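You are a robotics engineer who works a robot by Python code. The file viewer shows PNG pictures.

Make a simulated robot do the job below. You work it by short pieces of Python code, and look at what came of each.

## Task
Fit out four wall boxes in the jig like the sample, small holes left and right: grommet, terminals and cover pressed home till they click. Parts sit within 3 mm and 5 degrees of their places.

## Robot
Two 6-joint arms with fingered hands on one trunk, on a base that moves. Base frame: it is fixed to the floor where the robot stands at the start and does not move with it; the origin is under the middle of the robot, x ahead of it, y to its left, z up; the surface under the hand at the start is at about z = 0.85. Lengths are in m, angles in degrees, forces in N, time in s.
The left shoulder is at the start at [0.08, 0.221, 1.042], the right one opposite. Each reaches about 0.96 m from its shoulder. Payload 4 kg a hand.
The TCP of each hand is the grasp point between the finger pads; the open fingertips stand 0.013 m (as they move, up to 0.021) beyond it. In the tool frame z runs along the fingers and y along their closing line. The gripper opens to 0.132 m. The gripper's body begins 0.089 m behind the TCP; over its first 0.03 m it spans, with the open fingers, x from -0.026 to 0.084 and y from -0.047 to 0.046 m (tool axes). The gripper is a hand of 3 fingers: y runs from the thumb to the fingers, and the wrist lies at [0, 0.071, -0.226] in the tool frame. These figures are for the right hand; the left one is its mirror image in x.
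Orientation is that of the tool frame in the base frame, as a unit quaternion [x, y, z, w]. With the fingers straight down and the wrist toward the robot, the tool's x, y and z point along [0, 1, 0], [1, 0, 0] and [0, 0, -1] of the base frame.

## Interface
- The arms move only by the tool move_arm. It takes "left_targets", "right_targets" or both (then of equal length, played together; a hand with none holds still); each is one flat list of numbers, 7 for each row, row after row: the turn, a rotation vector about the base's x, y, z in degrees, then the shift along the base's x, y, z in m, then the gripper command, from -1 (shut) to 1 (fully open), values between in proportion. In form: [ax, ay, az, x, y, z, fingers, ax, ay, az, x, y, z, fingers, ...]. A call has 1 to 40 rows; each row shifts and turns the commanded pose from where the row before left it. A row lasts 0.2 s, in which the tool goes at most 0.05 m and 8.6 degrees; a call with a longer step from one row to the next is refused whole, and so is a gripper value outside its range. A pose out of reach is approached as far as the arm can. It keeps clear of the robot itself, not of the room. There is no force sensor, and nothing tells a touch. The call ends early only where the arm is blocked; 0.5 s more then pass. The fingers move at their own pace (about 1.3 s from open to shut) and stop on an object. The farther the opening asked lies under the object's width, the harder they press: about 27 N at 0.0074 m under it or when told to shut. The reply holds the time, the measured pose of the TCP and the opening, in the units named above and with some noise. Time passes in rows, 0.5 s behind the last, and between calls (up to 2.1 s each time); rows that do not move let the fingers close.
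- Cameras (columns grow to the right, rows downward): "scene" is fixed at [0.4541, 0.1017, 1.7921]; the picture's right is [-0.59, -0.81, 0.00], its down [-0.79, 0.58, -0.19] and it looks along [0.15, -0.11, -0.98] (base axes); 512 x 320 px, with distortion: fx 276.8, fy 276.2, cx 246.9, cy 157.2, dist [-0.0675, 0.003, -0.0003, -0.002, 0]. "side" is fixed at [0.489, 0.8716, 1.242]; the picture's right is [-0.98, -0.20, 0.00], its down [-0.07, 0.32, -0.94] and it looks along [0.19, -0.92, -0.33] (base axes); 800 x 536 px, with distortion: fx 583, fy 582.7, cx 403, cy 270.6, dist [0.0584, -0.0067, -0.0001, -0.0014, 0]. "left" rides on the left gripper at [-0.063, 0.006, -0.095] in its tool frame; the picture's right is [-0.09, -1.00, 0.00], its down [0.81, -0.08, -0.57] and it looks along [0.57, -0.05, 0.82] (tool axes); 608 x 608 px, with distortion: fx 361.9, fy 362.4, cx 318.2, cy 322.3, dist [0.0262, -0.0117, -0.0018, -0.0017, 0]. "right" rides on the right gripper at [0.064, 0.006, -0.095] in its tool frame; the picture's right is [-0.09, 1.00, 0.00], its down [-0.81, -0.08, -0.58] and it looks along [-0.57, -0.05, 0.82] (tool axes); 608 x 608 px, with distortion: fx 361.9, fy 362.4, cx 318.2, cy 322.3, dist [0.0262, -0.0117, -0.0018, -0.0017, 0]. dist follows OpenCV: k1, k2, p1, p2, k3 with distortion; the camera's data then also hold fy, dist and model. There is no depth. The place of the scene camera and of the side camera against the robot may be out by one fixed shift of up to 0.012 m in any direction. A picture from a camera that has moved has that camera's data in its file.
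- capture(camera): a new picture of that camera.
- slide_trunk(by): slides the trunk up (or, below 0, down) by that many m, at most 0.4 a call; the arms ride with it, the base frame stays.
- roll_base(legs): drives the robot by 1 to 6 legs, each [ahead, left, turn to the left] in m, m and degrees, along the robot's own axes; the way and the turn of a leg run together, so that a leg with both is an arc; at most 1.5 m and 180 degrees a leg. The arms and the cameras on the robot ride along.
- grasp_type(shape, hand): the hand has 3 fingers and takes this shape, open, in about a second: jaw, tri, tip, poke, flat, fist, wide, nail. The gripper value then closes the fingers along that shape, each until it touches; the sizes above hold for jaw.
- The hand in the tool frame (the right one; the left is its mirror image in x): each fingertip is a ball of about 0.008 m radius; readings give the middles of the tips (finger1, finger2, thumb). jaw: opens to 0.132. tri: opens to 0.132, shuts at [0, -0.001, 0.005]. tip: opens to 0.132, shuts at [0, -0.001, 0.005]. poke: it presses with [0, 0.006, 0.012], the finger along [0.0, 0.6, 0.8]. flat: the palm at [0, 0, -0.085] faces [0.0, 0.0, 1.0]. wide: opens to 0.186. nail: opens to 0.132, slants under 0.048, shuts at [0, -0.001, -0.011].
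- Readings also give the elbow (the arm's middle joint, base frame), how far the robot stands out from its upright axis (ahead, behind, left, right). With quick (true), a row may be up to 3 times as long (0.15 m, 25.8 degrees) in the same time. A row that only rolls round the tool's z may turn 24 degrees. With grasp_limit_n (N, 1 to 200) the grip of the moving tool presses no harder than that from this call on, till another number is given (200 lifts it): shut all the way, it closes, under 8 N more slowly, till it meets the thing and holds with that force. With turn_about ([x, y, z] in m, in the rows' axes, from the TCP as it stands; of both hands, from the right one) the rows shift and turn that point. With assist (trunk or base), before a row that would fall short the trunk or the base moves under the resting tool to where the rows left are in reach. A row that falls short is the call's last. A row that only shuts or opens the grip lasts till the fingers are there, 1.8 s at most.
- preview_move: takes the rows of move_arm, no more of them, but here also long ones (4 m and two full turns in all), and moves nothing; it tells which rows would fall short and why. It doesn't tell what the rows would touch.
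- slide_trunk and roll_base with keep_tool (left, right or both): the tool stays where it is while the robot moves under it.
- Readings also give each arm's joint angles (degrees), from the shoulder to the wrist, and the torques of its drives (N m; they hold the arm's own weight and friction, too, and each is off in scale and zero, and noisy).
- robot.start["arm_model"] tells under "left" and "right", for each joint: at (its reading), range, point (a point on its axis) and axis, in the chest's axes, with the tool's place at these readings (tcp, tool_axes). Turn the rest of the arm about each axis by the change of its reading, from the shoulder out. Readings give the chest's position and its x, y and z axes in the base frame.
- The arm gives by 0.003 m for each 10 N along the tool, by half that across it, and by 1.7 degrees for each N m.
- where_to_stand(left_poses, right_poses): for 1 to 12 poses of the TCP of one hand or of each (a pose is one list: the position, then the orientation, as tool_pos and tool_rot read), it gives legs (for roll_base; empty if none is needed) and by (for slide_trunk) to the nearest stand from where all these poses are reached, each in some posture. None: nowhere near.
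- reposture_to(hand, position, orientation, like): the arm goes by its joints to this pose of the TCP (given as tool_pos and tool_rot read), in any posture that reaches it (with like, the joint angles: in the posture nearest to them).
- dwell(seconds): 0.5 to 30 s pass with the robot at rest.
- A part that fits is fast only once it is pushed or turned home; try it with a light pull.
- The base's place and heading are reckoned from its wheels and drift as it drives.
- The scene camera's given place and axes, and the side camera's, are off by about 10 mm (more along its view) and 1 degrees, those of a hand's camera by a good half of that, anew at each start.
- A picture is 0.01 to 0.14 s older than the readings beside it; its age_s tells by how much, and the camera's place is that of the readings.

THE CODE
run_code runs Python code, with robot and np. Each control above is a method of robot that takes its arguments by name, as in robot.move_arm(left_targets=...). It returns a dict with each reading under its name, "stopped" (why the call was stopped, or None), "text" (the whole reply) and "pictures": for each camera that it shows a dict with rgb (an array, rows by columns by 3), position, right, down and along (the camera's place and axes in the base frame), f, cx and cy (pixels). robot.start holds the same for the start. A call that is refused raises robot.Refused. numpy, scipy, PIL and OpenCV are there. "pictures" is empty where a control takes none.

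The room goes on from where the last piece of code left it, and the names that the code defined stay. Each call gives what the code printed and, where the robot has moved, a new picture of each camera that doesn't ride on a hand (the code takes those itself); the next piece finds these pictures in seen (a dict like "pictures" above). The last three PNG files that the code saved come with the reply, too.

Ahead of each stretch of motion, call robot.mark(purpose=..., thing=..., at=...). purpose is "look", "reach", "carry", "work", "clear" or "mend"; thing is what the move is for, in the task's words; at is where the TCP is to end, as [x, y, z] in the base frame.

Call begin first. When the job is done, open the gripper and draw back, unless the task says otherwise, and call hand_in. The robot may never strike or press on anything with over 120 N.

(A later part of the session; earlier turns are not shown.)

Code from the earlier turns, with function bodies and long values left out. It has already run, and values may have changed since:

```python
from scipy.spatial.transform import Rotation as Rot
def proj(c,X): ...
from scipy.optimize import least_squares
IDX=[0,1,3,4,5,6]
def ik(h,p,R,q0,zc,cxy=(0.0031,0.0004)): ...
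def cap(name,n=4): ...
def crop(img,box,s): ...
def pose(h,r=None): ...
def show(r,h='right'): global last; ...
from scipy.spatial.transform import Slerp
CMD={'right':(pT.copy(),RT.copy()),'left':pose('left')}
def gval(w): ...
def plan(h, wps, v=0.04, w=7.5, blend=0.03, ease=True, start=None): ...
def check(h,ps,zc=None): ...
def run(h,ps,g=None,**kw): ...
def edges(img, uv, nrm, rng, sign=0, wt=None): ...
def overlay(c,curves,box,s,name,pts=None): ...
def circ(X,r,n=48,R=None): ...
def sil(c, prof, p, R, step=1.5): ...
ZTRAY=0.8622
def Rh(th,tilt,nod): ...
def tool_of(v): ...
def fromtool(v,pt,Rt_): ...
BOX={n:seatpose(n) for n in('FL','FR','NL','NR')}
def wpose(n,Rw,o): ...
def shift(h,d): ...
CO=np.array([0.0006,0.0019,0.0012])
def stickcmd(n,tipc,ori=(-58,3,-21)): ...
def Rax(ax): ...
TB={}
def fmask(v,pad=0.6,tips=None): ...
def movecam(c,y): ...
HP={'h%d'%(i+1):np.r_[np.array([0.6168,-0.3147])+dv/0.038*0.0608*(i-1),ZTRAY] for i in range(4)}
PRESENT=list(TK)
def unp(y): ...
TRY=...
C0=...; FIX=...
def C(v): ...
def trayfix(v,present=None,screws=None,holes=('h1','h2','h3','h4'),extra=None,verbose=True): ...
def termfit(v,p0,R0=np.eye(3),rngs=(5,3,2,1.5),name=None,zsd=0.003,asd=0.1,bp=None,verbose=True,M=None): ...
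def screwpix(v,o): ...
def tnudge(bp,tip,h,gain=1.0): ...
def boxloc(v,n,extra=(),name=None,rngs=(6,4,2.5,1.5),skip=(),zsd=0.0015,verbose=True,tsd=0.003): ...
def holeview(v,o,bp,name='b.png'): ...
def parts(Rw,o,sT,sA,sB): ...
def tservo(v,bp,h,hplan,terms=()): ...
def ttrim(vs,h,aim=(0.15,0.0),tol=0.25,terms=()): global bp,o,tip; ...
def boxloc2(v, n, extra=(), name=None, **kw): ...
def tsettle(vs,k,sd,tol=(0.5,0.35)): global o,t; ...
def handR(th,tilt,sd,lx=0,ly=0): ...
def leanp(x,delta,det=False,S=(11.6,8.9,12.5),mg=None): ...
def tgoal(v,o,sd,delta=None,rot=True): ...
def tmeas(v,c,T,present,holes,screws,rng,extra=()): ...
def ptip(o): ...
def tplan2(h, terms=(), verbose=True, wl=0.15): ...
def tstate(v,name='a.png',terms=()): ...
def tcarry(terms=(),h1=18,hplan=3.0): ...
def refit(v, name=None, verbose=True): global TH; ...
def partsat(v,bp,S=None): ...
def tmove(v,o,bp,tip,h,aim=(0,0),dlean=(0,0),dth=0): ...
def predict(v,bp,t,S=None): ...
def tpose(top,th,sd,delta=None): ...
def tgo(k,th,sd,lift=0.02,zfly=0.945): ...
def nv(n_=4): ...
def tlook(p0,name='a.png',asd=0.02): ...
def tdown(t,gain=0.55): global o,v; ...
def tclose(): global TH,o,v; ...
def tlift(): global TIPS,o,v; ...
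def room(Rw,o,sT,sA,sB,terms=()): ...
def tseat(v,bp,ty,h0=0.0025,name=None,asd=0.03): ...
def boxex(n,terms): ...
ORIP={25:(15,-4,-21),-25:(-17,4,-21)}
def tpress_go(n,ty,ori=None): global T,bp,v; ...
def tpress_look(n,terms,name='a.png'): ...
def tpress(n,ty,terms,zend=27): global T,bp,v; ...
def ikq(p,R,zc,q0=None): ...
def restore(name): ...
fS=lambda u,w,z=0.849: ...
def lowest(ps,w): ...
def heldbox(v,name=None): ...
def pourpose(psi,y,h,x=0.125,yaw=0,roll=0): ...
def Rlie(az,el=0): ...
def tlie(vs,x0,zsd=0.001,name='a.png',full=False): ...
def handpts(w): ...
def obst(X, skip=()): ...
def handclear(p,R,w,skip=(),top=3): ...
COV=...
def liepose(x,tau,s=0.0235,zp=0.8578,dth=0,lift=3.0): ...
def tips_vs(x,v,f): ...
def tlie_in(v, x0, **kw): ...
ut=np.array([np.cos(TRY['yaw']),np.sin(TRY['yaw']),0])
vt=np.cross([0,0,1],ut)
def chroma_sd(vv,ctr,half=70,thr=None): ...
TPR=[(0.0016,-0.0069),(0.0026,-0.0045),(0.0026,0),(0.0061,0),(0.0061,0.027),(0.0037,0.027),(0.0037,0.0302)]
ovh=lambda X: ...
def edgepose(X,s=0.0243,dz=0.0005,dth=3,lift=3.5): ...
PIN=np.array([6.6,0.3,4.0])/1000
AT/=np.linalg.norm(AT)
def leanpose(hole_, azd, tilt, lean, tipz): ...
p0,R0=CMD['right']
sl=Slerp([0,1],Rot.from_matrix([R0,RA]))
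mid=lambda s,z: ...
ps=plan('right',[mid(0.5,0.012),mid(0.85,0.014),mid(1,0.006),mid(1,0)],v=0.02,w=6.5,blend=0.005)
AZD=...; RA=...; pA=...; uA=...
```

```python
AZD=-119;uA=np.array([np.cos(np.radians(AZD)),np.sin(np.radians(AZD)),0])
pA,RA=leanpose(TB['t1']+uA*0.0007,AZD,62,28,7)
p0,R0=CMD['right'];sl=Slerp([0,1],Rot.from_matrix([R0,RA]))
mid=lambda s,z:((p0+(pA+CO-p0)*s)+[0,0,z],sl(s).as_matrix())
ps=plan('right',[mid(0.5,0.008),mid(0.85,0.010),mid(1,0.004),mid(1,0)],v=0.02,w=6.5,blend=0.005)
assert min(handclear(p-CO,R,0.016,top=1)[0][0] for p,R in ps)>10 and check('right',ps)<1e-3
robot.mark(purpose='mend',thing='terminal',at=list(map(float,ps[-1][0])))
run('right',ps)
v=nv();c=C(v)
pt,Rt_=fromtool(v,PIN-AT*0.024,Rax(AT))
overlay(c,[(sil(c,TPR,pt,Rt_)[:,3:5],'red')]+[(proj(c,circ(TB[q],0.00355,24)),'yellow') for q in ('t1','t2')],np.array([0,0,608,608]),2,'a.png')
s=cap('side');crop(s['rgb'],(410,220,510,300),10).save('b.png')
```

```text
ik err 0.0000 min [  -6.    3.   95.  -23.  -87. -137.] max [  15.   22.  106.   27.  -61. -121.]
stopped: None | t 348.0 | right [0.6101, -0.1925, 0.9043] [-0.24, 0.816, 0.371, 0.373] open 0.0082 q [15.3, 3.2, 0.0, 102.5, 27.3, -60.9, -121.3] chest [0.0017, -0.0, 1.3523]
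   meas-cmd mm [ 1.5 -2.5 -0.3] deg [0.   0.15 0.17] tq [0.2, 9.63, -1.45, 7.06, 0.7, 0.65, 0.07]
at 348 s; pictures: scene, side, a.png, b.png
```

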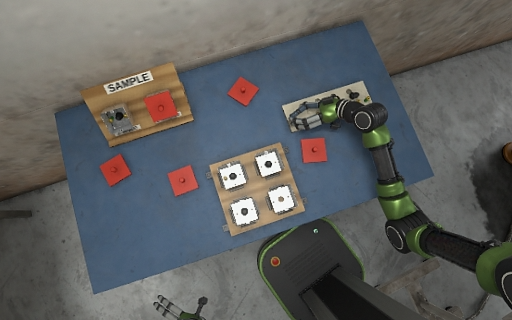

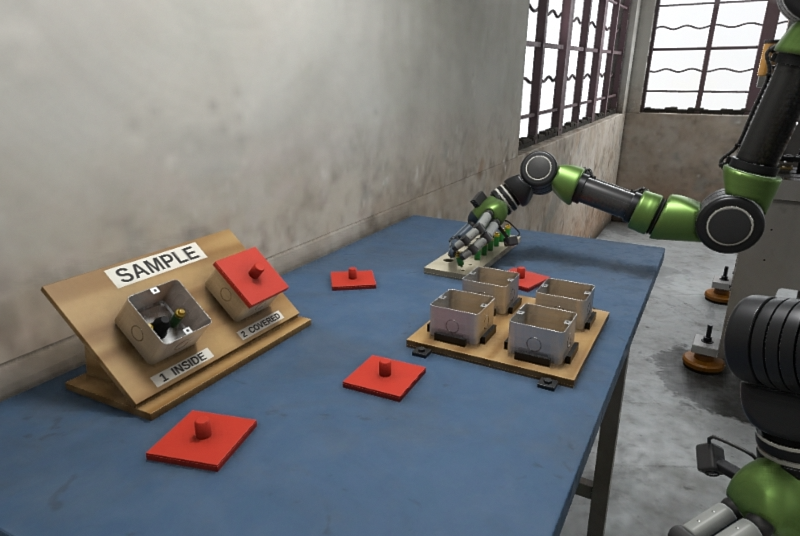

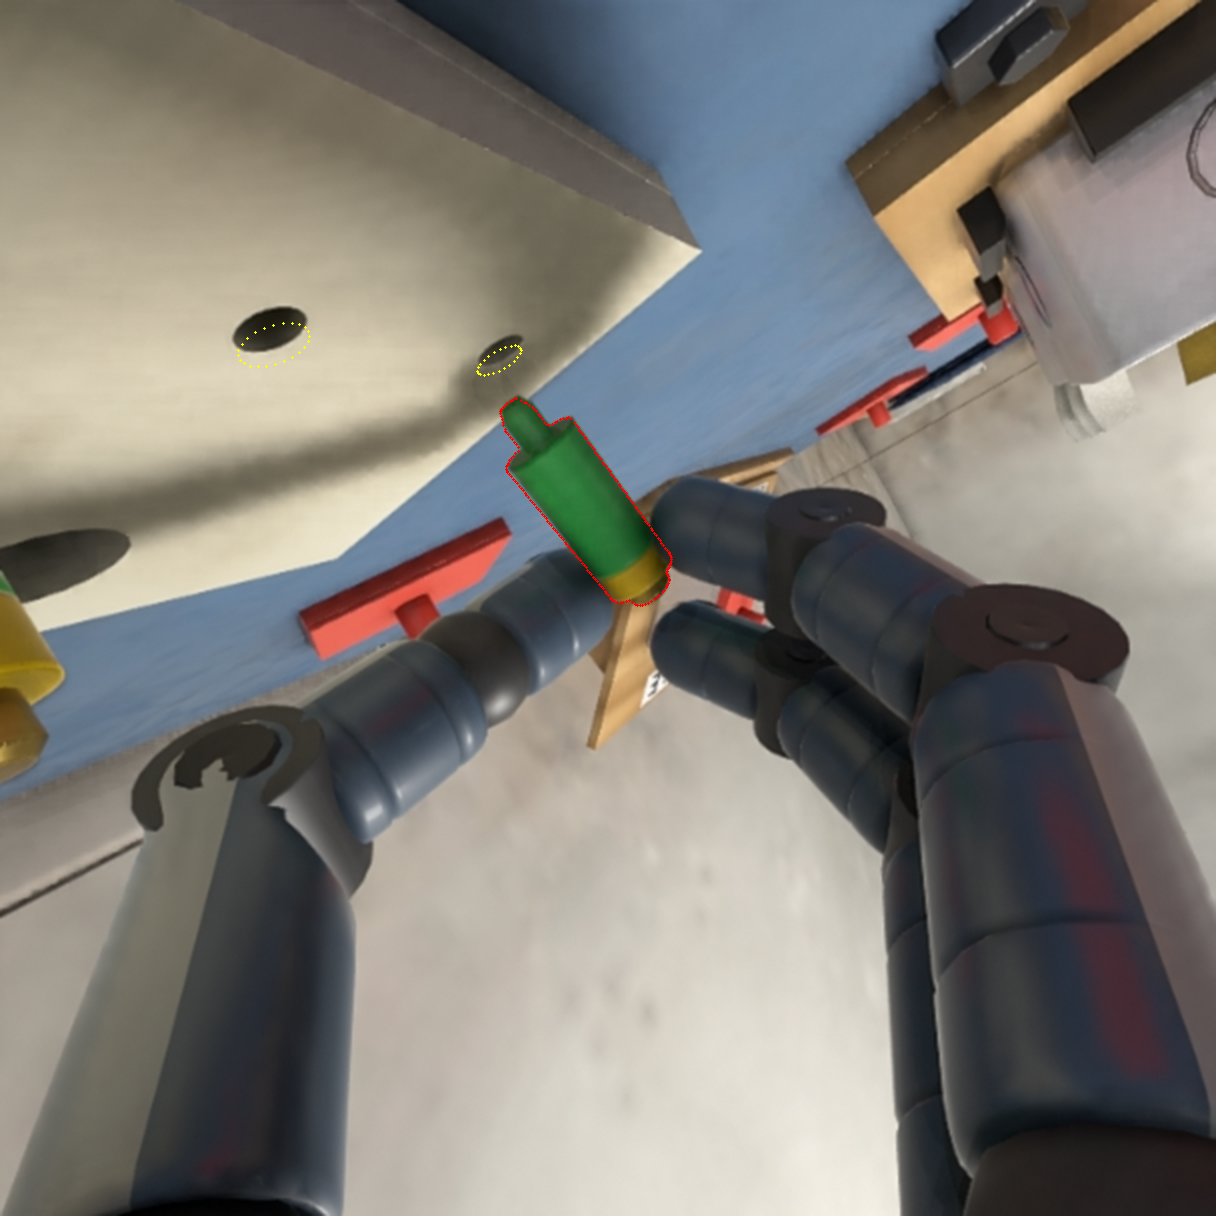

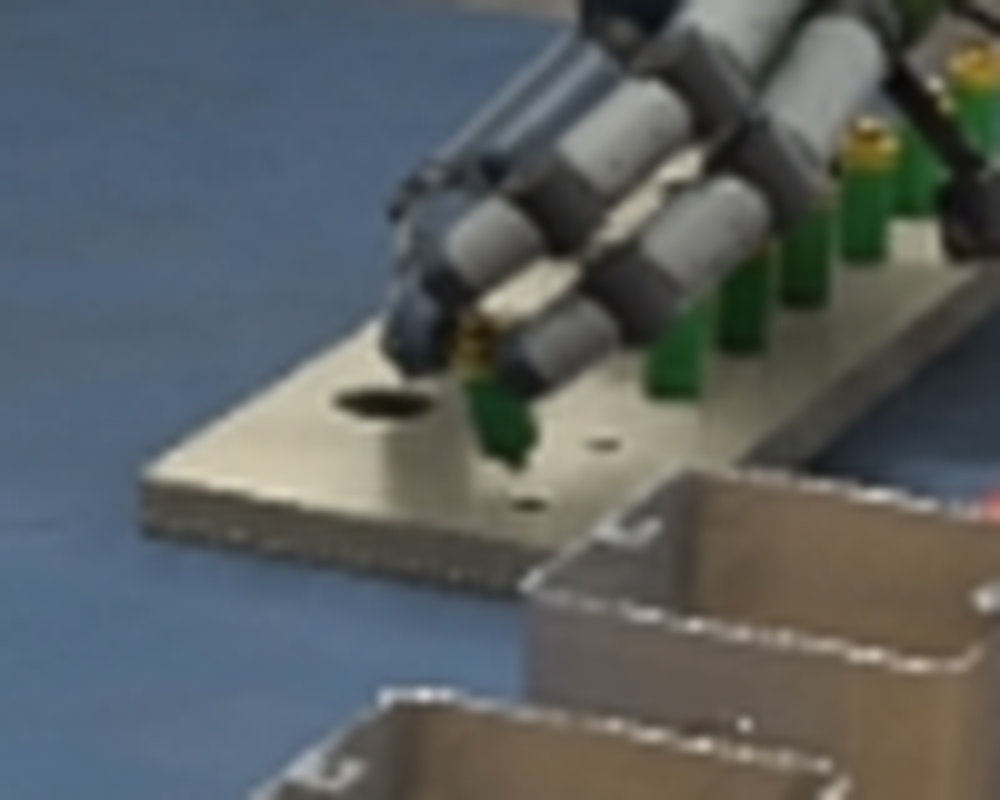

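```python
def lowfix(v,name='a.png',holes=('t1','t2')):
    c0=C0(v);cc=np.r_[TRY['c'],ZTRAY];L=lambda a,b,n_=25:a+np.linspace(0.05,0.95,n_)[:,None]*(b-a)
    cr=lambda a,b,z=0:cc+ut*a+vt*b+[0,0,z]
    cur=[(circ(TB[q],0.00355,24),1) for q in holes]+[(circ(HP['h1'],TRY['rh'],30),1)]+[(L(cr(.155,.05),cr(.095,.05)),0),(L(cr(.155,.05),cr(.155,-.05)),0),(L(cr(.155,-.05),cr(.07,-.05)),0),(L(cr(.155,.05),cr(.155,.05,-.013),8),0)]
    y=np.zeros(6);M=fmask(v,1.2)
    for rng in (9,4,2,1.5):
        c=movecam(c0,y);ms=[]
        for X,cl in cur:
            uv=proj(c,X);tn=(np.roll(uv,-1,0)-np.roll(uv,1,0)) if cl else np.gradient(uv,axis=0);nn=np.c_[tn[:,1],-tn[:,0]];nn/=np.linalg.norm(nn,axis=1,keepdims=True)
            if cl: nn*=np.sign(np.sum(nn*(uv-uv.mean(0)),1))[:,None]
            ok=(uv>12).all(1)&(uv<595).all(1);iu=np.clip(uv,0,607).round().astype(int);ok&=M[iu[:,1],iu[:,0]]==0
            E,s=edges(c['rgb'],np.clip(uv,12,595),nn,rng,1 if cl else 0);ms.append((X,E,nn,ok&(s>3)))
        f=lambda yy:np.r_[np.concatenate([np.sum((proj(movecam(c0,yy),X)-E)*nn,1)[ok] for X,E,nn,ok in ms]),0.4*yy/np.r_[[0.002]*3,[0.004]*3]]
        rr=least_squares(f,y,loss='cauchy',f_scale=0.4 if rng<4 else 1.5,x_scale=1e-3);y=rr.x
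    FIX[v]=y;c=C(v);print(v,'fix',(y[:3]*1000).round(2),np.degrees(y[3:]).round(2),'res %.2f'%np.median(np.abs(rr.fun)),[int(m[3].sum()) for m in ms])
    if name: overlay(c,[(proj(c,X),'red') for X,_ in cur],np.array([0,0,400,330]),3,name)
lowfix(v)
def tipoff(v,hk='t1'):
    pt,Rt_=fromtool(v,PIN-AT*0.031,Rax(AT));d=(pt-TB[hk])*1000;print('   tip from hole: along %.1f lateral %.1f height %.1f'%(d@uA,d@np.cross([0,0,1],uA),d[2]),'lean %.1f'%np.degrees(np.arccos(Rt_[2,2])));return pt
pt=tipoff(v)
s=cap('side',8);print(proj(s,pt),proj(s,TB['t1']));crop(s['rgb'],(450,250,475,275),36).save('b.png')
```

```text
v188 fix [1.5  0.66 0.68] [-0.1  -0.08 -0.14] res 0.14 [24, 24, 15, 24, 24, 17, 7]
   tip from hole: along 1.3 lateral 2.6 height 7.2 lean 28.1
[[457.9306 268.0597]] [[458.5458 271.9842]]
at 348 s; pictures: a.png, b.png
```

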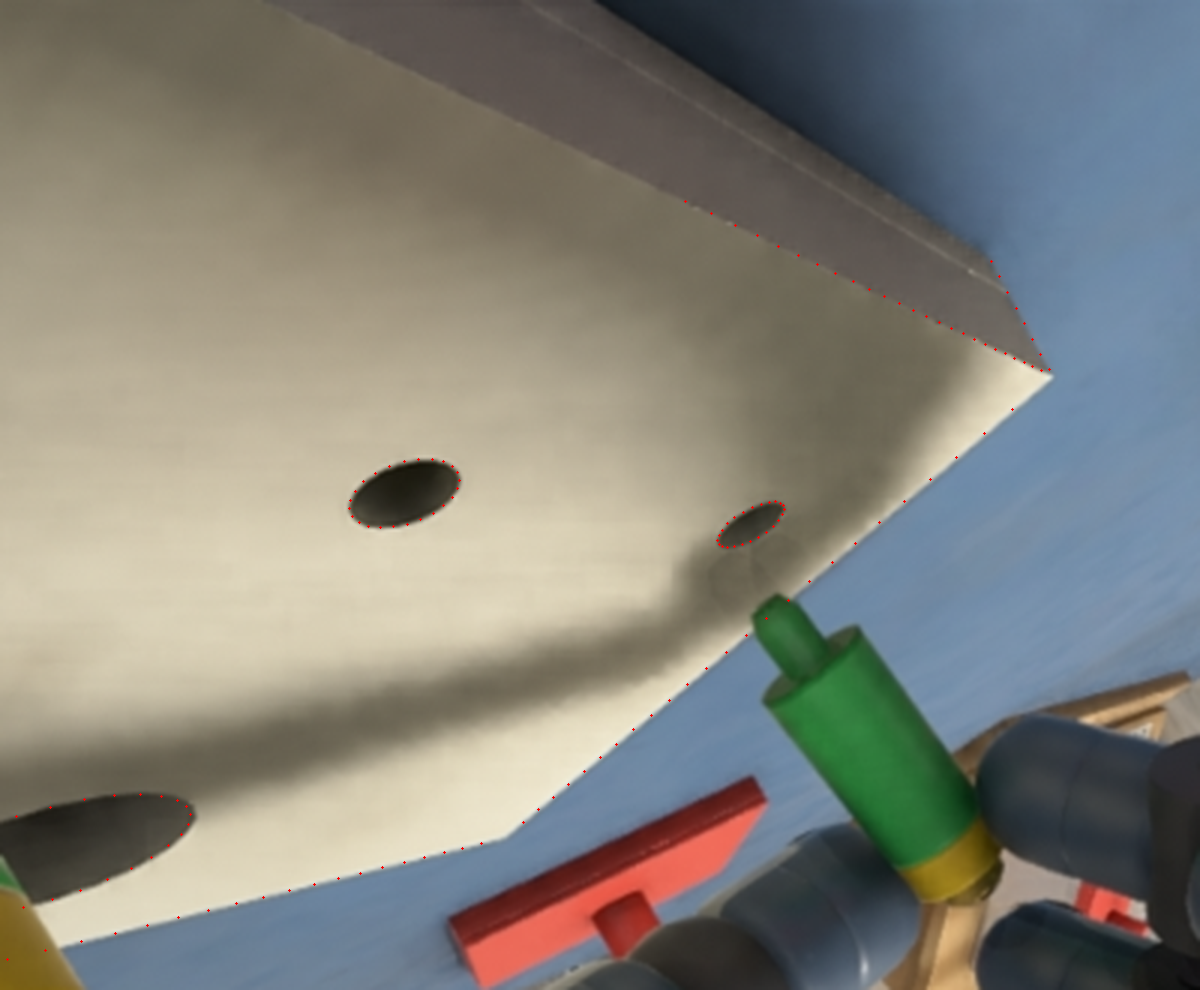

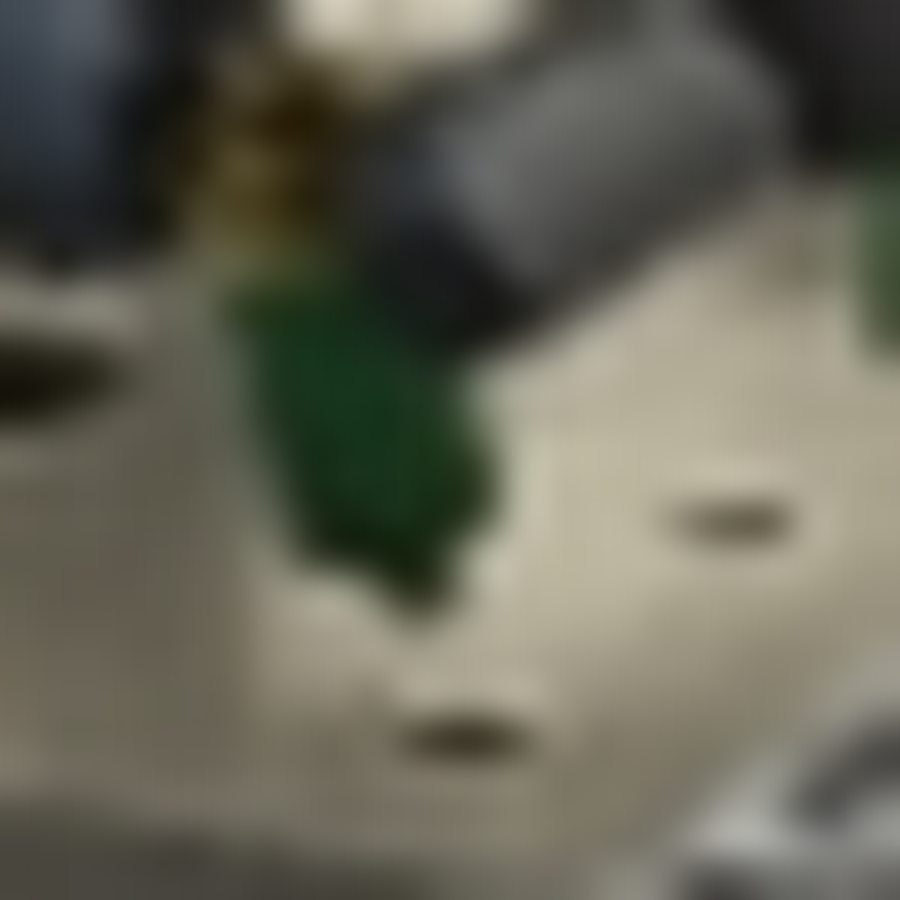

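```python
wA=np.cross([0,0,1],uA);d0=-wA*0.0026-uA*0.0002
ps=[shift('right',d0*1.1+[0,0,-0.003]),shift('right',d0*1.1+[0,0,-0.005]),shift('right',d0+[0,0,-0.0072]),shift('right',d0+[0,0,-0.0088])]
robot.mark(purpose='mend',thing='terminal',at=list(map(float,ps[-1][0])))
run('right',ps)
v=nv();lowfix(v,None);pt=tipoff(v);c=C(v)
overlay(c,[(sil(c,TPR,*fromtool(v,PIN-AT*0.024,Rax(AT)))[:,3:5],'red'),(proj(c,circ(TB['t1'],0.00355,24)),'yellow')],np.array([210,160,370,320]),6,'a.png')
s=cap('side',8);crop(s['rgb'],(450,250,475,275),36).save('b.png')
```

```text
stopped: None | t 349.1 | right [0.6074, -0.1903, 0.8957] [-0.24, 0.816, 0.371, 0.373] open 0.0082 q [15.2, 2.6, 0.0, 101.8, 27.6, -59.7, -121.9] chest [0.0016, -0.0, 1.3523]
   meas-cmd mm [ 1.  -1.8 -0.1] deg [0.   0.15 0.17] tq [-0.14, 9.0, -1.0, 7.25, 0.56, 0.67, 0.09]
v189 fix [-0.09  1.66  0.39] [-0.08 -0.06 -0.17] res 0.12 [18, 24, 18, 22, 24, 18, 7]
   tip from hole: along 1.3 lateral -0.3 height -1.2 lean 28.1
at 349 s; pictures: scene, side, a.png, b.png
```

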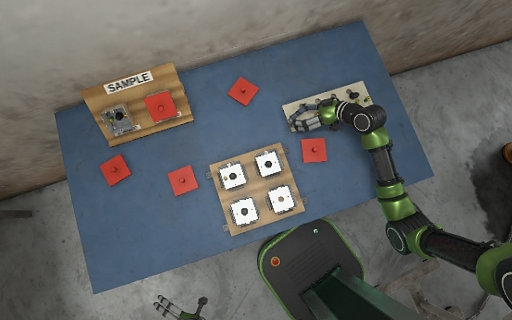

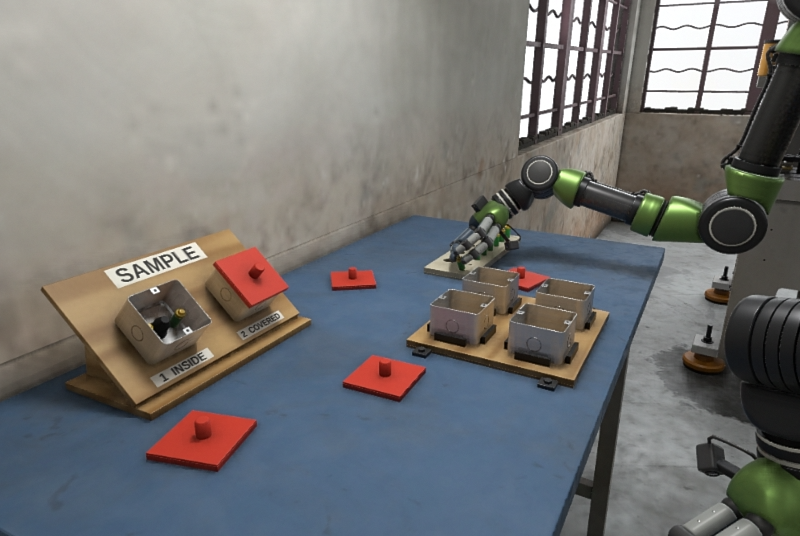

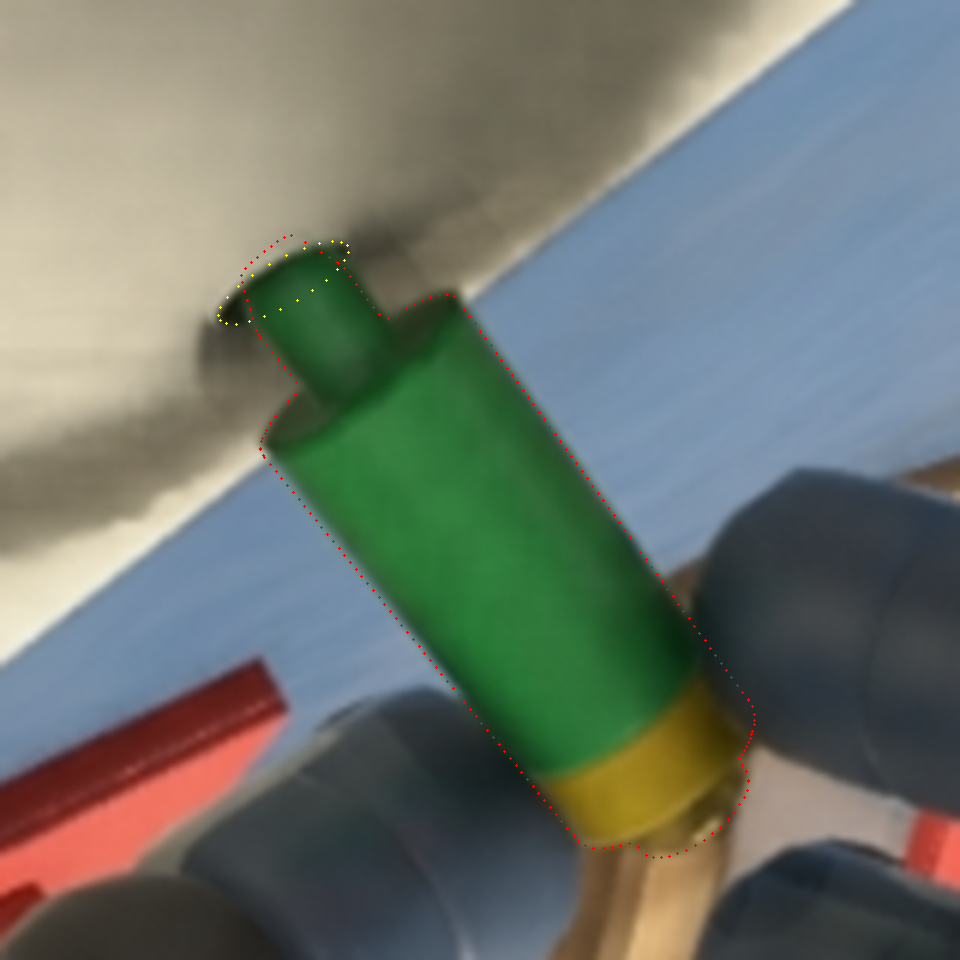

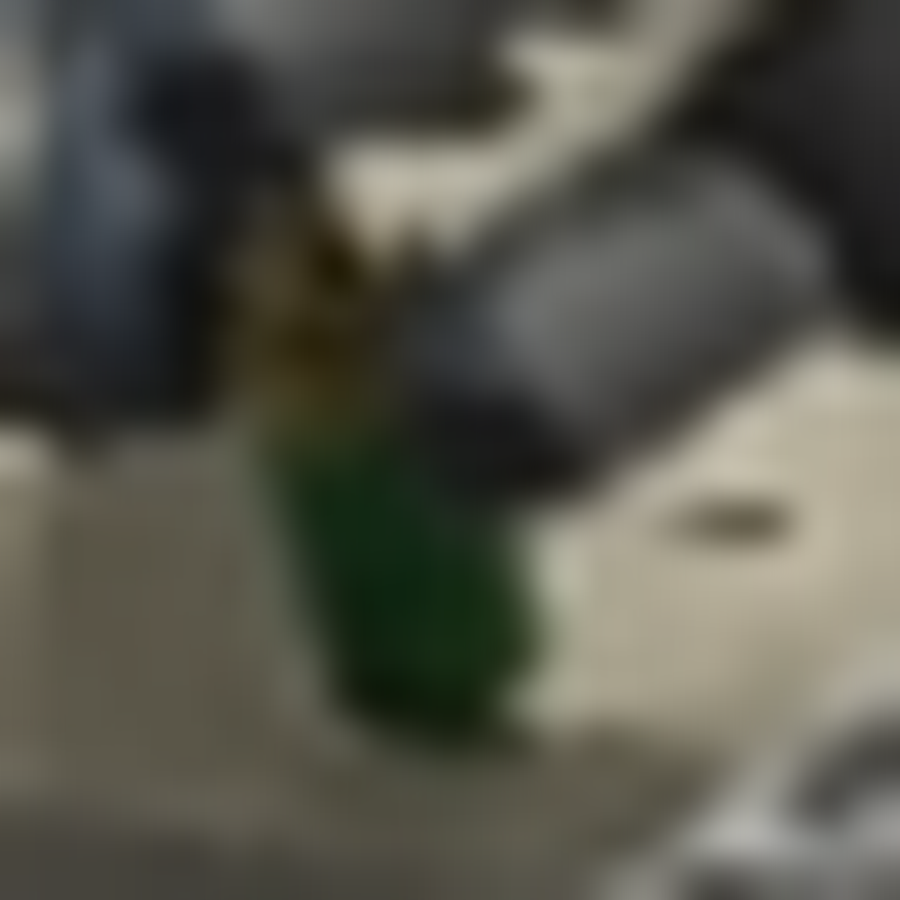

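```python
ps=[shift('right',uA*a/1000+[0,0,-z/1000]) for a,z in ((0.3,0.8),(2,0.9),(4.5,0.8),(7.5,0.8),(10,0.8),(11.5,0.8))]
robot.mark(purpose='mend',thing='terminal',at=list(map(float,ps[-1][0])))
run('right',ps)
v=nv();lowfix(v,None,holes=('t2',));c=C(v);tp,tR=tool_of(v);d=(tp+tR@PIN-TB['t1'])*1000;print('pinch',d@uA,d@wA,d[2])
overlay(c,[(sil(c,TPR,TB['t1'],np.eye(3))[:,3:5],'red'),(proj(c,circ(TB['t1'],0.00355,24)),'yellow')],np.array([220,160,380,320]),6,'a.png')
s=cap('side',8);crop(s['rgb'],(450,250,475,275),36).save('b.png')
```

```text
stopped: None | t 351.0 | right [0.6026, -0.2017, 0.8944] [-0.24, 0.816, 0.371, 0.373] open 0.0082 q [16.8, 2.2, 0.0, 102.1, 28.8, -60.3, -123.5] chest [0.0016, -0.0, 1.3523]
   meas-cmd mm [ 1.7 -3.1 -0.6] deg [0.   0.15 0.17] tq [0.62, 8.8, -1.07, 7.26, 0.53, 0.48, 0.1]
v190 fix [ 0.26 -0.94  0.64] [-0.07 -0.05 -0.24] res 0.12 [24, 12, 24, 21, 14, 7]
pinch -1.717344055168259 -0.4288349701824341 24.82846479175571
at 351 s; pictures: scene, side, a.png, b.png
```

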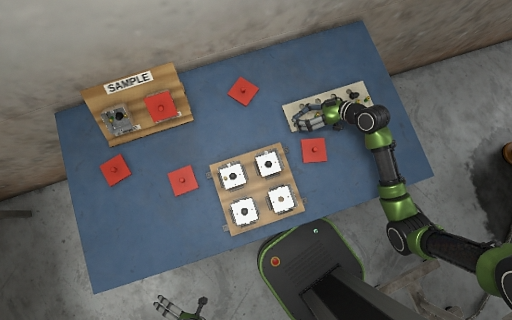

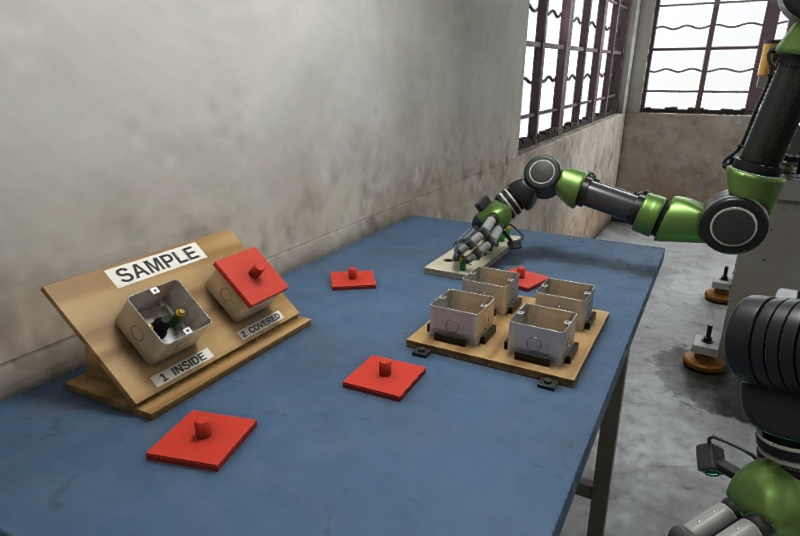

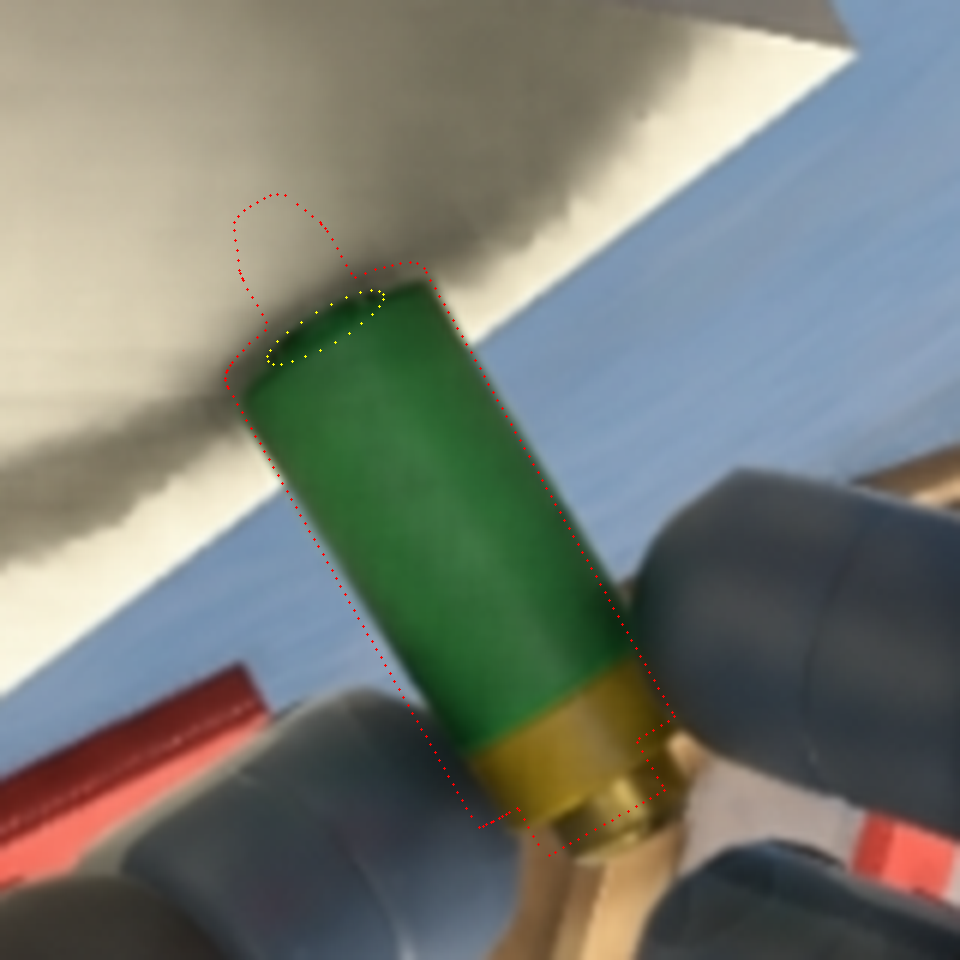

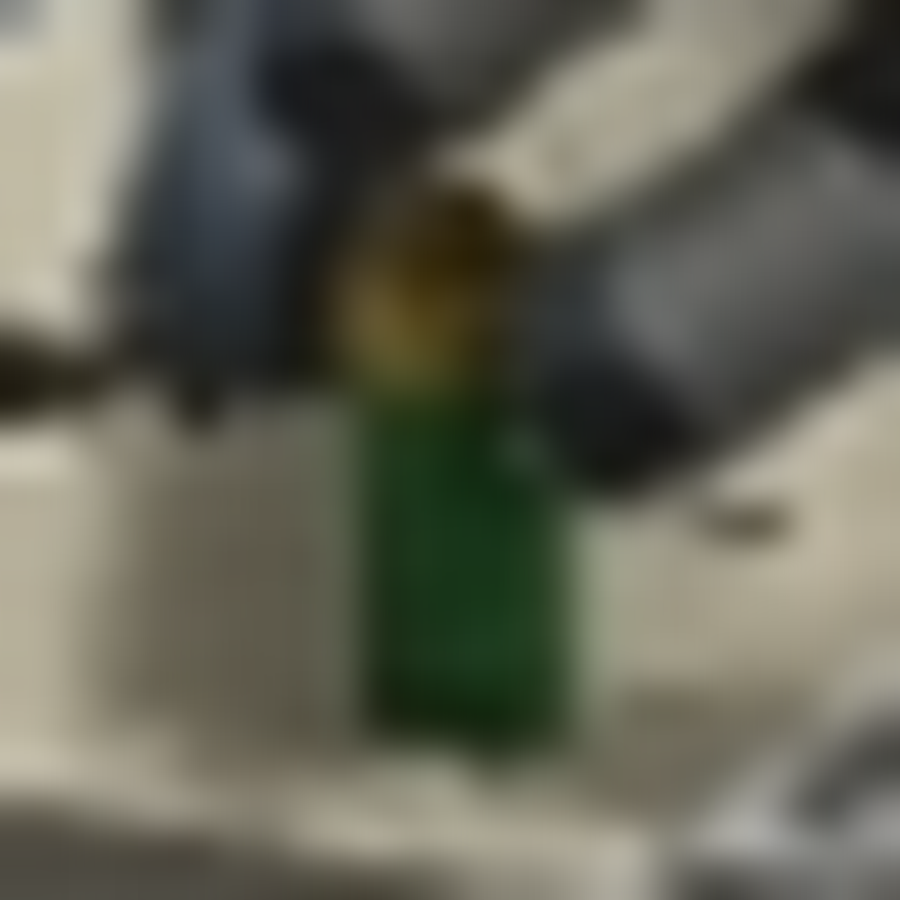

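```python
def ikq2(p,R,zc):
    q0=np.array([0,20,0,80,-20,-80,-130.]);q,e,pts=ik('right',np.array(p),R,q0,zc);return ('ok ' if e<5e-4 else 'NO%.3f '%e)+str(np.round(q[IDX]).astype(int).tolist())+' el '+str(pts[3].round(2))
for zc in (1.352,1.45,1.54):
    print(zc)
    for b_ in BOX:
        for nm,(pd,Rd) in (('L',wpose(b_,Rh(19.5,0,0),np.array([0,19,40.]))),('R',wpose(b_,Rh(-19.5,0,0),np.array([0,-19,40.]))),('pL',stickcmd(b_,(0,24,30),ORIP[25])),('pR',stickcmd(b_,(0,-24,30),ORIP[-25]))):
            print('  ',b_,nm,ikq2(pd,Rd,zc))
    for k_,th in (('t1',-36),('t3',-20),('t8',-40)):
        pd,Rd,_=tpose(TB[k_]+[0,0,0.027],th,1);print('  ',k_,ikq2(pd,Rd,zc))
```

```text
1.352
   FL L ok [-36, 26, 87, -21, -78, -149] el [ 0.24 -0.1   1.03]
   FL R ok [-37, 27, 85, -38, -96, -117] el [ 0.24 -0.1   1.04]
   FL pL ok [-35, 29, 87, -8, -98, -146] el [ 0.26 -0.1   1.04]
   FL pR ok [-36, 31, 83, -20, -110, -119] el [ 0.26 -0.09  1.05]
   FR L ok [-26, 12, 107, -15, -82, -159] el [ 0.19 -0.17  0.99]
   FR R ok [-27, 13, 105, -35, -97, -128] el [ 0.19 -0.16  1.  ]
   FR pL ok [-25, 16, 107, -5, -104, -155] el [ 0.21 -0.16  1.  ]
   FR pR ok [-26, 18, 104, -20, -115, -131] el [ 0.22 -0.15  1.01]
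   NL L ok [-48, 17, 100, -28, -88, -140] el [ 0.18 -0.11  1.  ]
   NL R ok [-49, 18, 99, -42, -108, -111] el [ 0.18 -0.11  1.01]
   NL pL ok [-46, 20, 102, -12, -106, -135] el [ 0.19 -0.1   1.01]
   NL pR NO0.018 [-47, 20, 100, -21, -115, -110] el [ 0.19 -0.1   1.01]
   NR L ok [-40, 1, 121, -23, -88, -149] el [ 0.12 -0.19  0.98]
   NR R ok [-41, 3, 119, -41, -106, -121] el [ 0.12 -0.19  0.98]
   NR pL ok [-37, 5, 122, -9, -110, -145] el [ 0.14 -0.18  0.98]
   NR pR NO0.025 [-38, 3, 122, -21, -115, -121] el [ 0.13 -0.18  0.98]
   t1 ok [-6, 19, 96, -23, -88, -143] el [ 0.24 -0.2   1.01]
   t3 ok [4, 15, 103, -10, -84, -166] el [ 0.21 -0.23  1.  ]
   t8 ok [26, 15, 103, -8, -83, -168] el [ 0.2  -0.28  1.  ]
1.45
   FL L ok [-36, 23, 74, -23, -64, -143] el [ 0.23 -0.11  1.12]
   FL R ok [-37, 25, 72, -38, -84, -108] el [ 0.23 -0.11  1.13]
   FL pL ok [-35, 26, 76, -8, -84, -144] el [ 0.24 -0.11  1.13]
   FL pR ok [-36, 28, 72, -19, -96, -114] el [ 0.25 -0.1   1.14]
   FR L ok [-26, 9, 95, -16, -67, -155] el [ 0.16 -0.18  1.09]
   FR R ok [-27, 10, 93, -35, -84, -119] el [ 0.17 -0.17  1.09]
   FR pL ok [-25, 11, 96, -5, -89, -154] el [ 0.18 -0.17  1.09]
   FR pR ok [-26, 13, 94, -19, -100, -125] el [ 0.19 -0.17  1.09]
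   NL L ok [-48, 13, 88, -29, -74, -132] el [ 0.16 -0.13  1.09]
   NL R ok [-49, 15, 87, -40, -96, -100] el [ 0.17 -0.12  1.1 ]
   NL pL ok [-46, 15, 91, -12, -91, -132] el [ 0.17 -0.12  1.1 ]
   NL pR ok [-47, 18, 88, -20, -106, -104] el [ 0.18 -0.11  1.1 ]
   NR L ok [-40, -3, 108, -24, -73, -143] el [ 0.09 -0.21  1.07]
   NR R ok [-41, -2, 107, -39, -94, -110] el [ 0.1  -0.2   1.07]
   NR pL ok [-37, -1, 111, -9, -93, -142] el [ 0.11 -0.2   1.07]
   NR pR ok [-39, 2, 109, -20, -107, -115] el [ 0.12 -0.19  1.08]
   t1 ok [-6, 16, 84, -24, -74, -136] el [ 0.22 -0.2   1.1 ]
   t3 ok [4, 11, 91, -10, -68, -163] el [ 0.19 -0.23  1.09]
   t8 ok [26, 11, 91, -9, -68, -165] el [ 0.18 -0.27  1.09]
1.54
   FL L ok [-36, 26, 55, -28, -49, -135] el [ 0.24 -0.1   1.22]
   FL R ok [-37, 27, 53, -40, -71, -97] el [ 0.24 -0.1   1.22]
   FL pL ok [-35, 26, 59, -8, -68, -141] el [ 0.25 -0.11  1.22]
   FL pR ok [-36, 29, 55, -19, -81, -109] el [ 0.26 -0.09  1.23]
   FR L ok [-26, 9, 80, -19, -52, -150] el [ 0.17 -0.18  1.18]
   FR R ok [-27, 10, 78, -37, -72, -110] el [ 0.17 -0.17  1.18]
   FR pL ok [-25, 10, 83, -5, -74, -152] el [ 0.18 -0.18  1.18]
   FR pR ok [-26, 12, 80, -18, -86, -121] el [ 0.19 -0.17  1.18]
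   NL L ok [-48, 14, 73, -32, -61, -124] el [ 0.17 -0.13  1.19]
   NL R ok [-49, 15, 71, -40, -84, -91] el [ 0.17 -0.12  1.19]
   NL pL ok [-46, 14, 77, -12, -76, -129] el [ 0.17 -0.13  1.19]
   NL pR ok [-47, 17, 73, -19, -92, -99] el [ 0.18 -0.11  1.19]
   NR L ok [-40, -4, 94, -27, -59, -136] el [ 0.09 -0.21  1.16]
   NR R ok [-41, -2, 93, -39, -82, -100] el [ 0.1  -0.21  1.16]
   NR pL ok [-37, -2, 98, -9, -78, -140] el [ 0.1  -0.21  1.16]
   NR pR ok [-39, 0, 95, -19, -93, -110] el [ 0.11 -0.2   1.17]
   t1 ok [-6, 17, 67, -27, -60, -129] el [ 0.23 -0.2   1.19]
   t3 ok [4, 12, 75, -12, -53, -160] el [ 0.19 -0.23  1.18]
   t8 ok [26, 12, 75, -10, -53, -162] el [ 0.18 -0.27  1.18]
at 351 s; pictures: none, as the robot has not moved
```

```python
print(COV)
for zc in (1.40,1.44,1.46):
    print(zc)
    for nm,ths in (('c2',(18.5,-20,-71.5)),('c1',(-14.6,20,-60)),('c3',(-31.5,))):
        for th in ths: print('  ',nm,th,ikq2(np.r_[COV[nm][:2],0.87],Rh(th,0,0),zc),ikq2(np.r_[COV[nm][:2],0.95],Rh(th,0,0),zc))
```

```text
{'c3': array([ 0.4849, -0.1941,  0.876 ]), 'c2': array([ 0.7939, -0.1225,  0.876 ]), 'c1': array([0.6514, 0.2188, 0.876 ]), 'c0': array([0.8086, 0.3838, 0.876 ])}
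1.4
   c2 18.5 NO0.039 [-11, 63, 2, -13, -25, -172] el [ 0.43 -0.16  1.27] NO0.054 [-11, 50, 43, -9, -53, -172] el [ 0.39 -0.16  1.19]
   c2 -20 NO0.003 [-11, 59, 12, -31, -39, -131] el [ 0.42 -0.16  1.24] ok [-11, 51, 42, -22, -60, -144] el [ 0.39 -0.16  1.19]
   c2 -71.5 NO0.036 [-13, 60, 12, -43, -66, -79] el [ 0.42 -0.14  1.25] NO0.016 [-13, 66, 12, -41, -75, -85] el [ 0.43 -0.14  1.28]
   c1 -14.6 NO0.017 [-42, 59, 12, -42, -52, -102] el [0.33 0.01 1.24] ok [-42, 59, 26, -36, -66, -114] el [0.33 0.01 1.24]
   c1 20 ok [-39, 59, 12, -22, -35, -147] el [ 0.34 -0.    1.24] ok [-39, 49, 45, -15, -57, -157] el [ 0.32 -0.02  1.19]
   c1 -60 NO0.050 [-43, 60, 12, -39, -75, -65] el [0.33 0.01 1.25] NO0.030 [-43, 67, 12, -39, -83, -71] el [0.34 0.02 1.29]
   c3 -31.5 ok [-10, -4, 112, -26, -78, -140] el [ 0.09 -0.22  1.02] ok [-10, 0, 122, -25, -90, -146] el [ 0.12 -0.21  1.03]
1.44
   c2 18.5 NO0.038 [-10, 60, 2, -13, -19, -172] el [ 0.42 -0.16  1.29] NO0.044 [-11, 67, 2, -12, -31, -172] el [ 0.43 -0.15  1.33]
   c2 -20 NO0.017 [-11, 56, 12, -35, -34, -126] el [ 0.41 -0.16  1.26] ok [-11, 53, 32, -25, -52, -140] el [ 0.4  -0.16  1.24]
   c2 -71.5 NO0.049 [-13, 57, 12, -44, -62, -76] el [ 0.41 -0.15  1.27] NO0.025 [-13, 63, 12, -42, -71, -82] el [ 0.42 -0.14  1.3 ]
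   c1 -14.6 NO0.030 [-42, 56, 12, -44, -47, -98] el [0.33 0.   1.26] NO0.006 [-42, 63, 12, -40, -56, -106] el [0.34 0.01 1.3 ]
   c1 20 NO0.014 [-39, 56, 12, -25, -29, -143] el [ 0.34 -0.01  1.26] ok [-39, 51, 36, -16, -50, -154] el [ 0.32 -0.02  1.23]
   c1 -60 NO0.062 [-43, 57, 12, -40, -71, -63] el [0.33 0.01 1.27] NO0.039 [-43, 63, 12, -39, -79, -68] el [0.34 0.02 1.31]
   c3 -31.5 ok [-10, -5, 106, -27, -72, -136] el [ 0.09 -0.22  1.06] ok [-10, -2, 117, -26, -84, -143] el [ 0.1  -0.22  1.06]
1.46
   c2 18.5 NO0.040 [-10, 58, 2, -14, -16, -172] el [ 0.41 -0.16  1.3 ] NO0.041 [-11, 65, 2, -12, -28, -172] el [ 0.43 -0.16  1.34]
   c2 -20 NO0.025 [-10, 54, 12, -37, -31, -124] el [ 0.4  -0.16  1.27] ok [-11, 55, 23, -27, -46, -136] el [ 0.4  -0.16  1.28]
   c2 -71.5 NO0.055 [-13, 55, 12, -45, -60, -74] el [ 0.4  -0.15  1.28] NO0.031 [-13, 61, 12, -42, -68, -81] el [ 0.42 -0.14  1.32]
   c1 -14.6 NO0.037 [-42, 55, 12, -46, -45, -96] el [ 0.32 -0.    1.27] NO0.011 [-42, 61, 12, -41, -54, -104] el [0.34 0.01 1.31]
   c1 20 NO0.022 [-39, 54, 12, -27, -27, -141] el [ 0.33 -0.01  1.27] ok [-39, 52, 29, -18, -45, -152] el [ 0.33 -0.02  1.26]
   c1 -60 NO0.068 [-42, 56, 12, -40, -68, -61] el [0.33 0.   1.28] NO0.044 [-43, 62, 12, -39, -77, -67] el [0.34 0.02 1.32]
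   c3 -31.5 ok [-10, -5, 103, -27, -69, -135] el [ 0.09 -0.22  1.08] ok [-10, -3, 115, -26, -81, -141] el [ 0.1  -0.22  1.08]
at 351 s; pictures: none, as the robot has not moved
```

```python
k='t1';side=1;n='FL';hole=-25;th=-36
pd,Rp,_=tpose(TB[k]+[0,0,0.027],th,side);pd=pd+CO
p0,R0=CMD['right'];sl=Slerp([0,1],Rot.from_matrix([R0,Rp]))
ps=[CMD['right']]*2+plan('right',[(p0+[0,0,0.02],R0),(np.r_[(p0[:2]+pd[:2])/2,pd[2]+0.036],sl(0.3).as_matrix()),(pd+[0,0,0.033],Rp)],v=0.016,w=7,blend=0.005)
PRESENT.insert(0,'t1')
print([handclear(p-CO,R,0.022,top=1)[0] for p,R in ps]);assert check('right',ps)<1e-3
robot.mark(purpose='clear',thing='terminal',at=list(map(float,ps[-1][0])))
gs=[gval(0.012),gval(0.018)]+[gval(0.022)]*(len(ps)-7)+[gval(0.0155)]*5
run('right',ps,gs)
v=nv();crop(C(v)['rgb'],(150,150,450,450),3).save('a.png')
```

```text
[(2.9, 't1'), (2.9, 't1'), (2.9, 't1'), (8.0, 't1'), (12.3, 't1'), (17.0, 't1'), (20.0, 't1'), (20.1, 't1'), (20.2, 't1'), (20.4, 't1'), (20.6, 't1'), (20.8, 't1'), (21.0, 't1'), (21.0, 't1')]
ik err 0.0000 min [  -7.    2.   99.  -23.  -93. -144.] max [  17.   21.  108.   29.  -60. -122.]
stopped: None | t 355.0 | right [0.6056, -0.1963, 0.927] [-0.453, 0.89, 0.036, -0.023] open 0.016 q [-6.5, 21.5, 0.0, 99.2, -23.3, -93.1, -144.7] chest [0.0022, 0.0004, 1.3523]
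   meas-cmd mm [ 2.  -1.3  0.4] deg [-0.21  0.05 -0.12] tq [0.63, 14.5, -1.36, 7.33, -0.15, 0.35, 0.03]
at 355 s; pictures: scene, side, a.png
```

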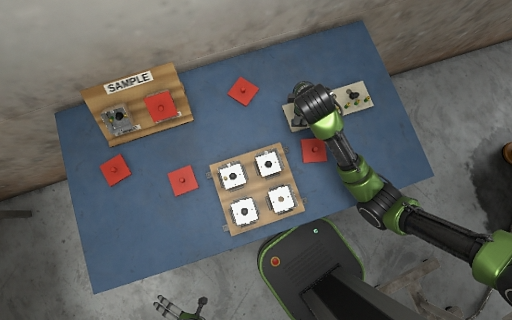

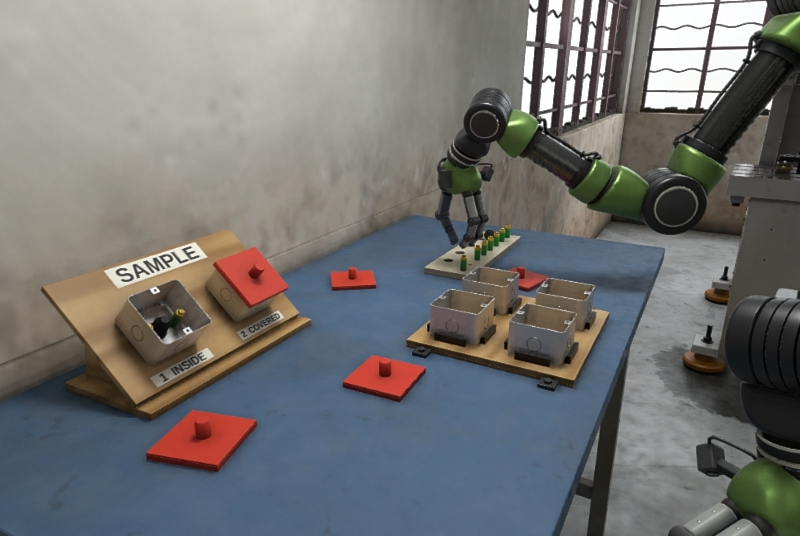

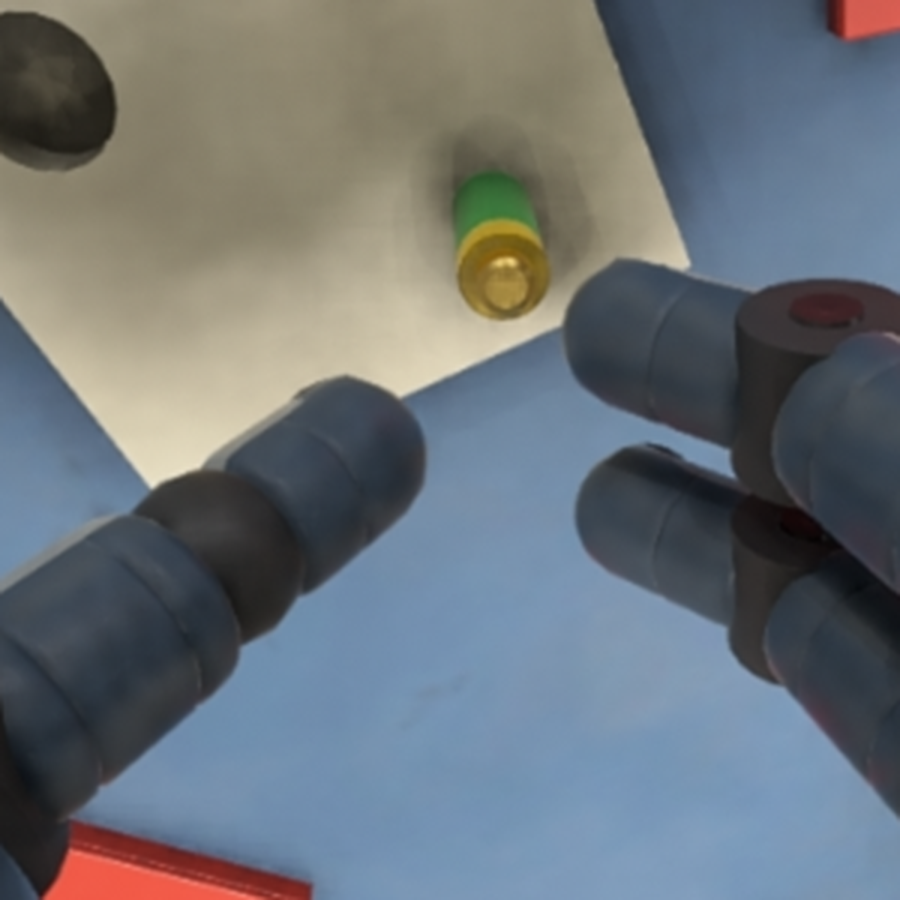

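```python
m0=pose('right');l0=pose('left')
robot.mark(purpose='reach',thing='terminal',at=list(map(float,pd)))
r=robot.slide_trunk(by=0.19,keep_tool='right');show(r,'right')
m1=pose('right');print((m1[0]-m0[0])*1000,np.degrees(Rot.from_matrix(m1[1]@m0[1].T).as_rotvec()),(m1[0]-CMD['right'][0])*1000,pose('left')[0]-l0[0])
CMD['left']=(CMD['left'][0]+[0,0,pose('left')[0][2]-l0[0][2]],CMD['left'][1])
v,o=tlook(TB[k]);t=tgoal(v,o,side)
```

```text
stopped: None | t 358.5 | right [0.6053, -0.1961, 0.9269] [-0.453, 0.891, 0.037, -0.023] open 0.016 q [-6.5, 16.6, 0.0, 74.0, -25.6, -65.6, -132.1] chest [0.0021, -0.0001, 1.5412]
[-0.3  0.2 -0.1] [ 0.0979  0.0493 -0.0545] [ 1.6685 -1.1442  0.2828] [-0.0013  0.0016  0.1897]
v192 fix [2.03 1.14 0.01] [-0.15  0.41 -0.17] ['e+', 'e-', 'h1', 'h2', 'st2'] 0.24
v192 terminal [ 0.5983 -0.2014  0.8622] axis [0.008 0.002 1.   ] lean 0.5 top in tool [ 6.36  0.44 36.76] [ 0.006  0.084 -0.996] res 0.10 n [28, 24, 28, 25]
   move [ -2.8    1.27 -33.28] top in tool [ 6.36  0.44 36.76] want [6.15 0.42 3.3 ]
at 359 s; pictures: scene, side, a.png
```

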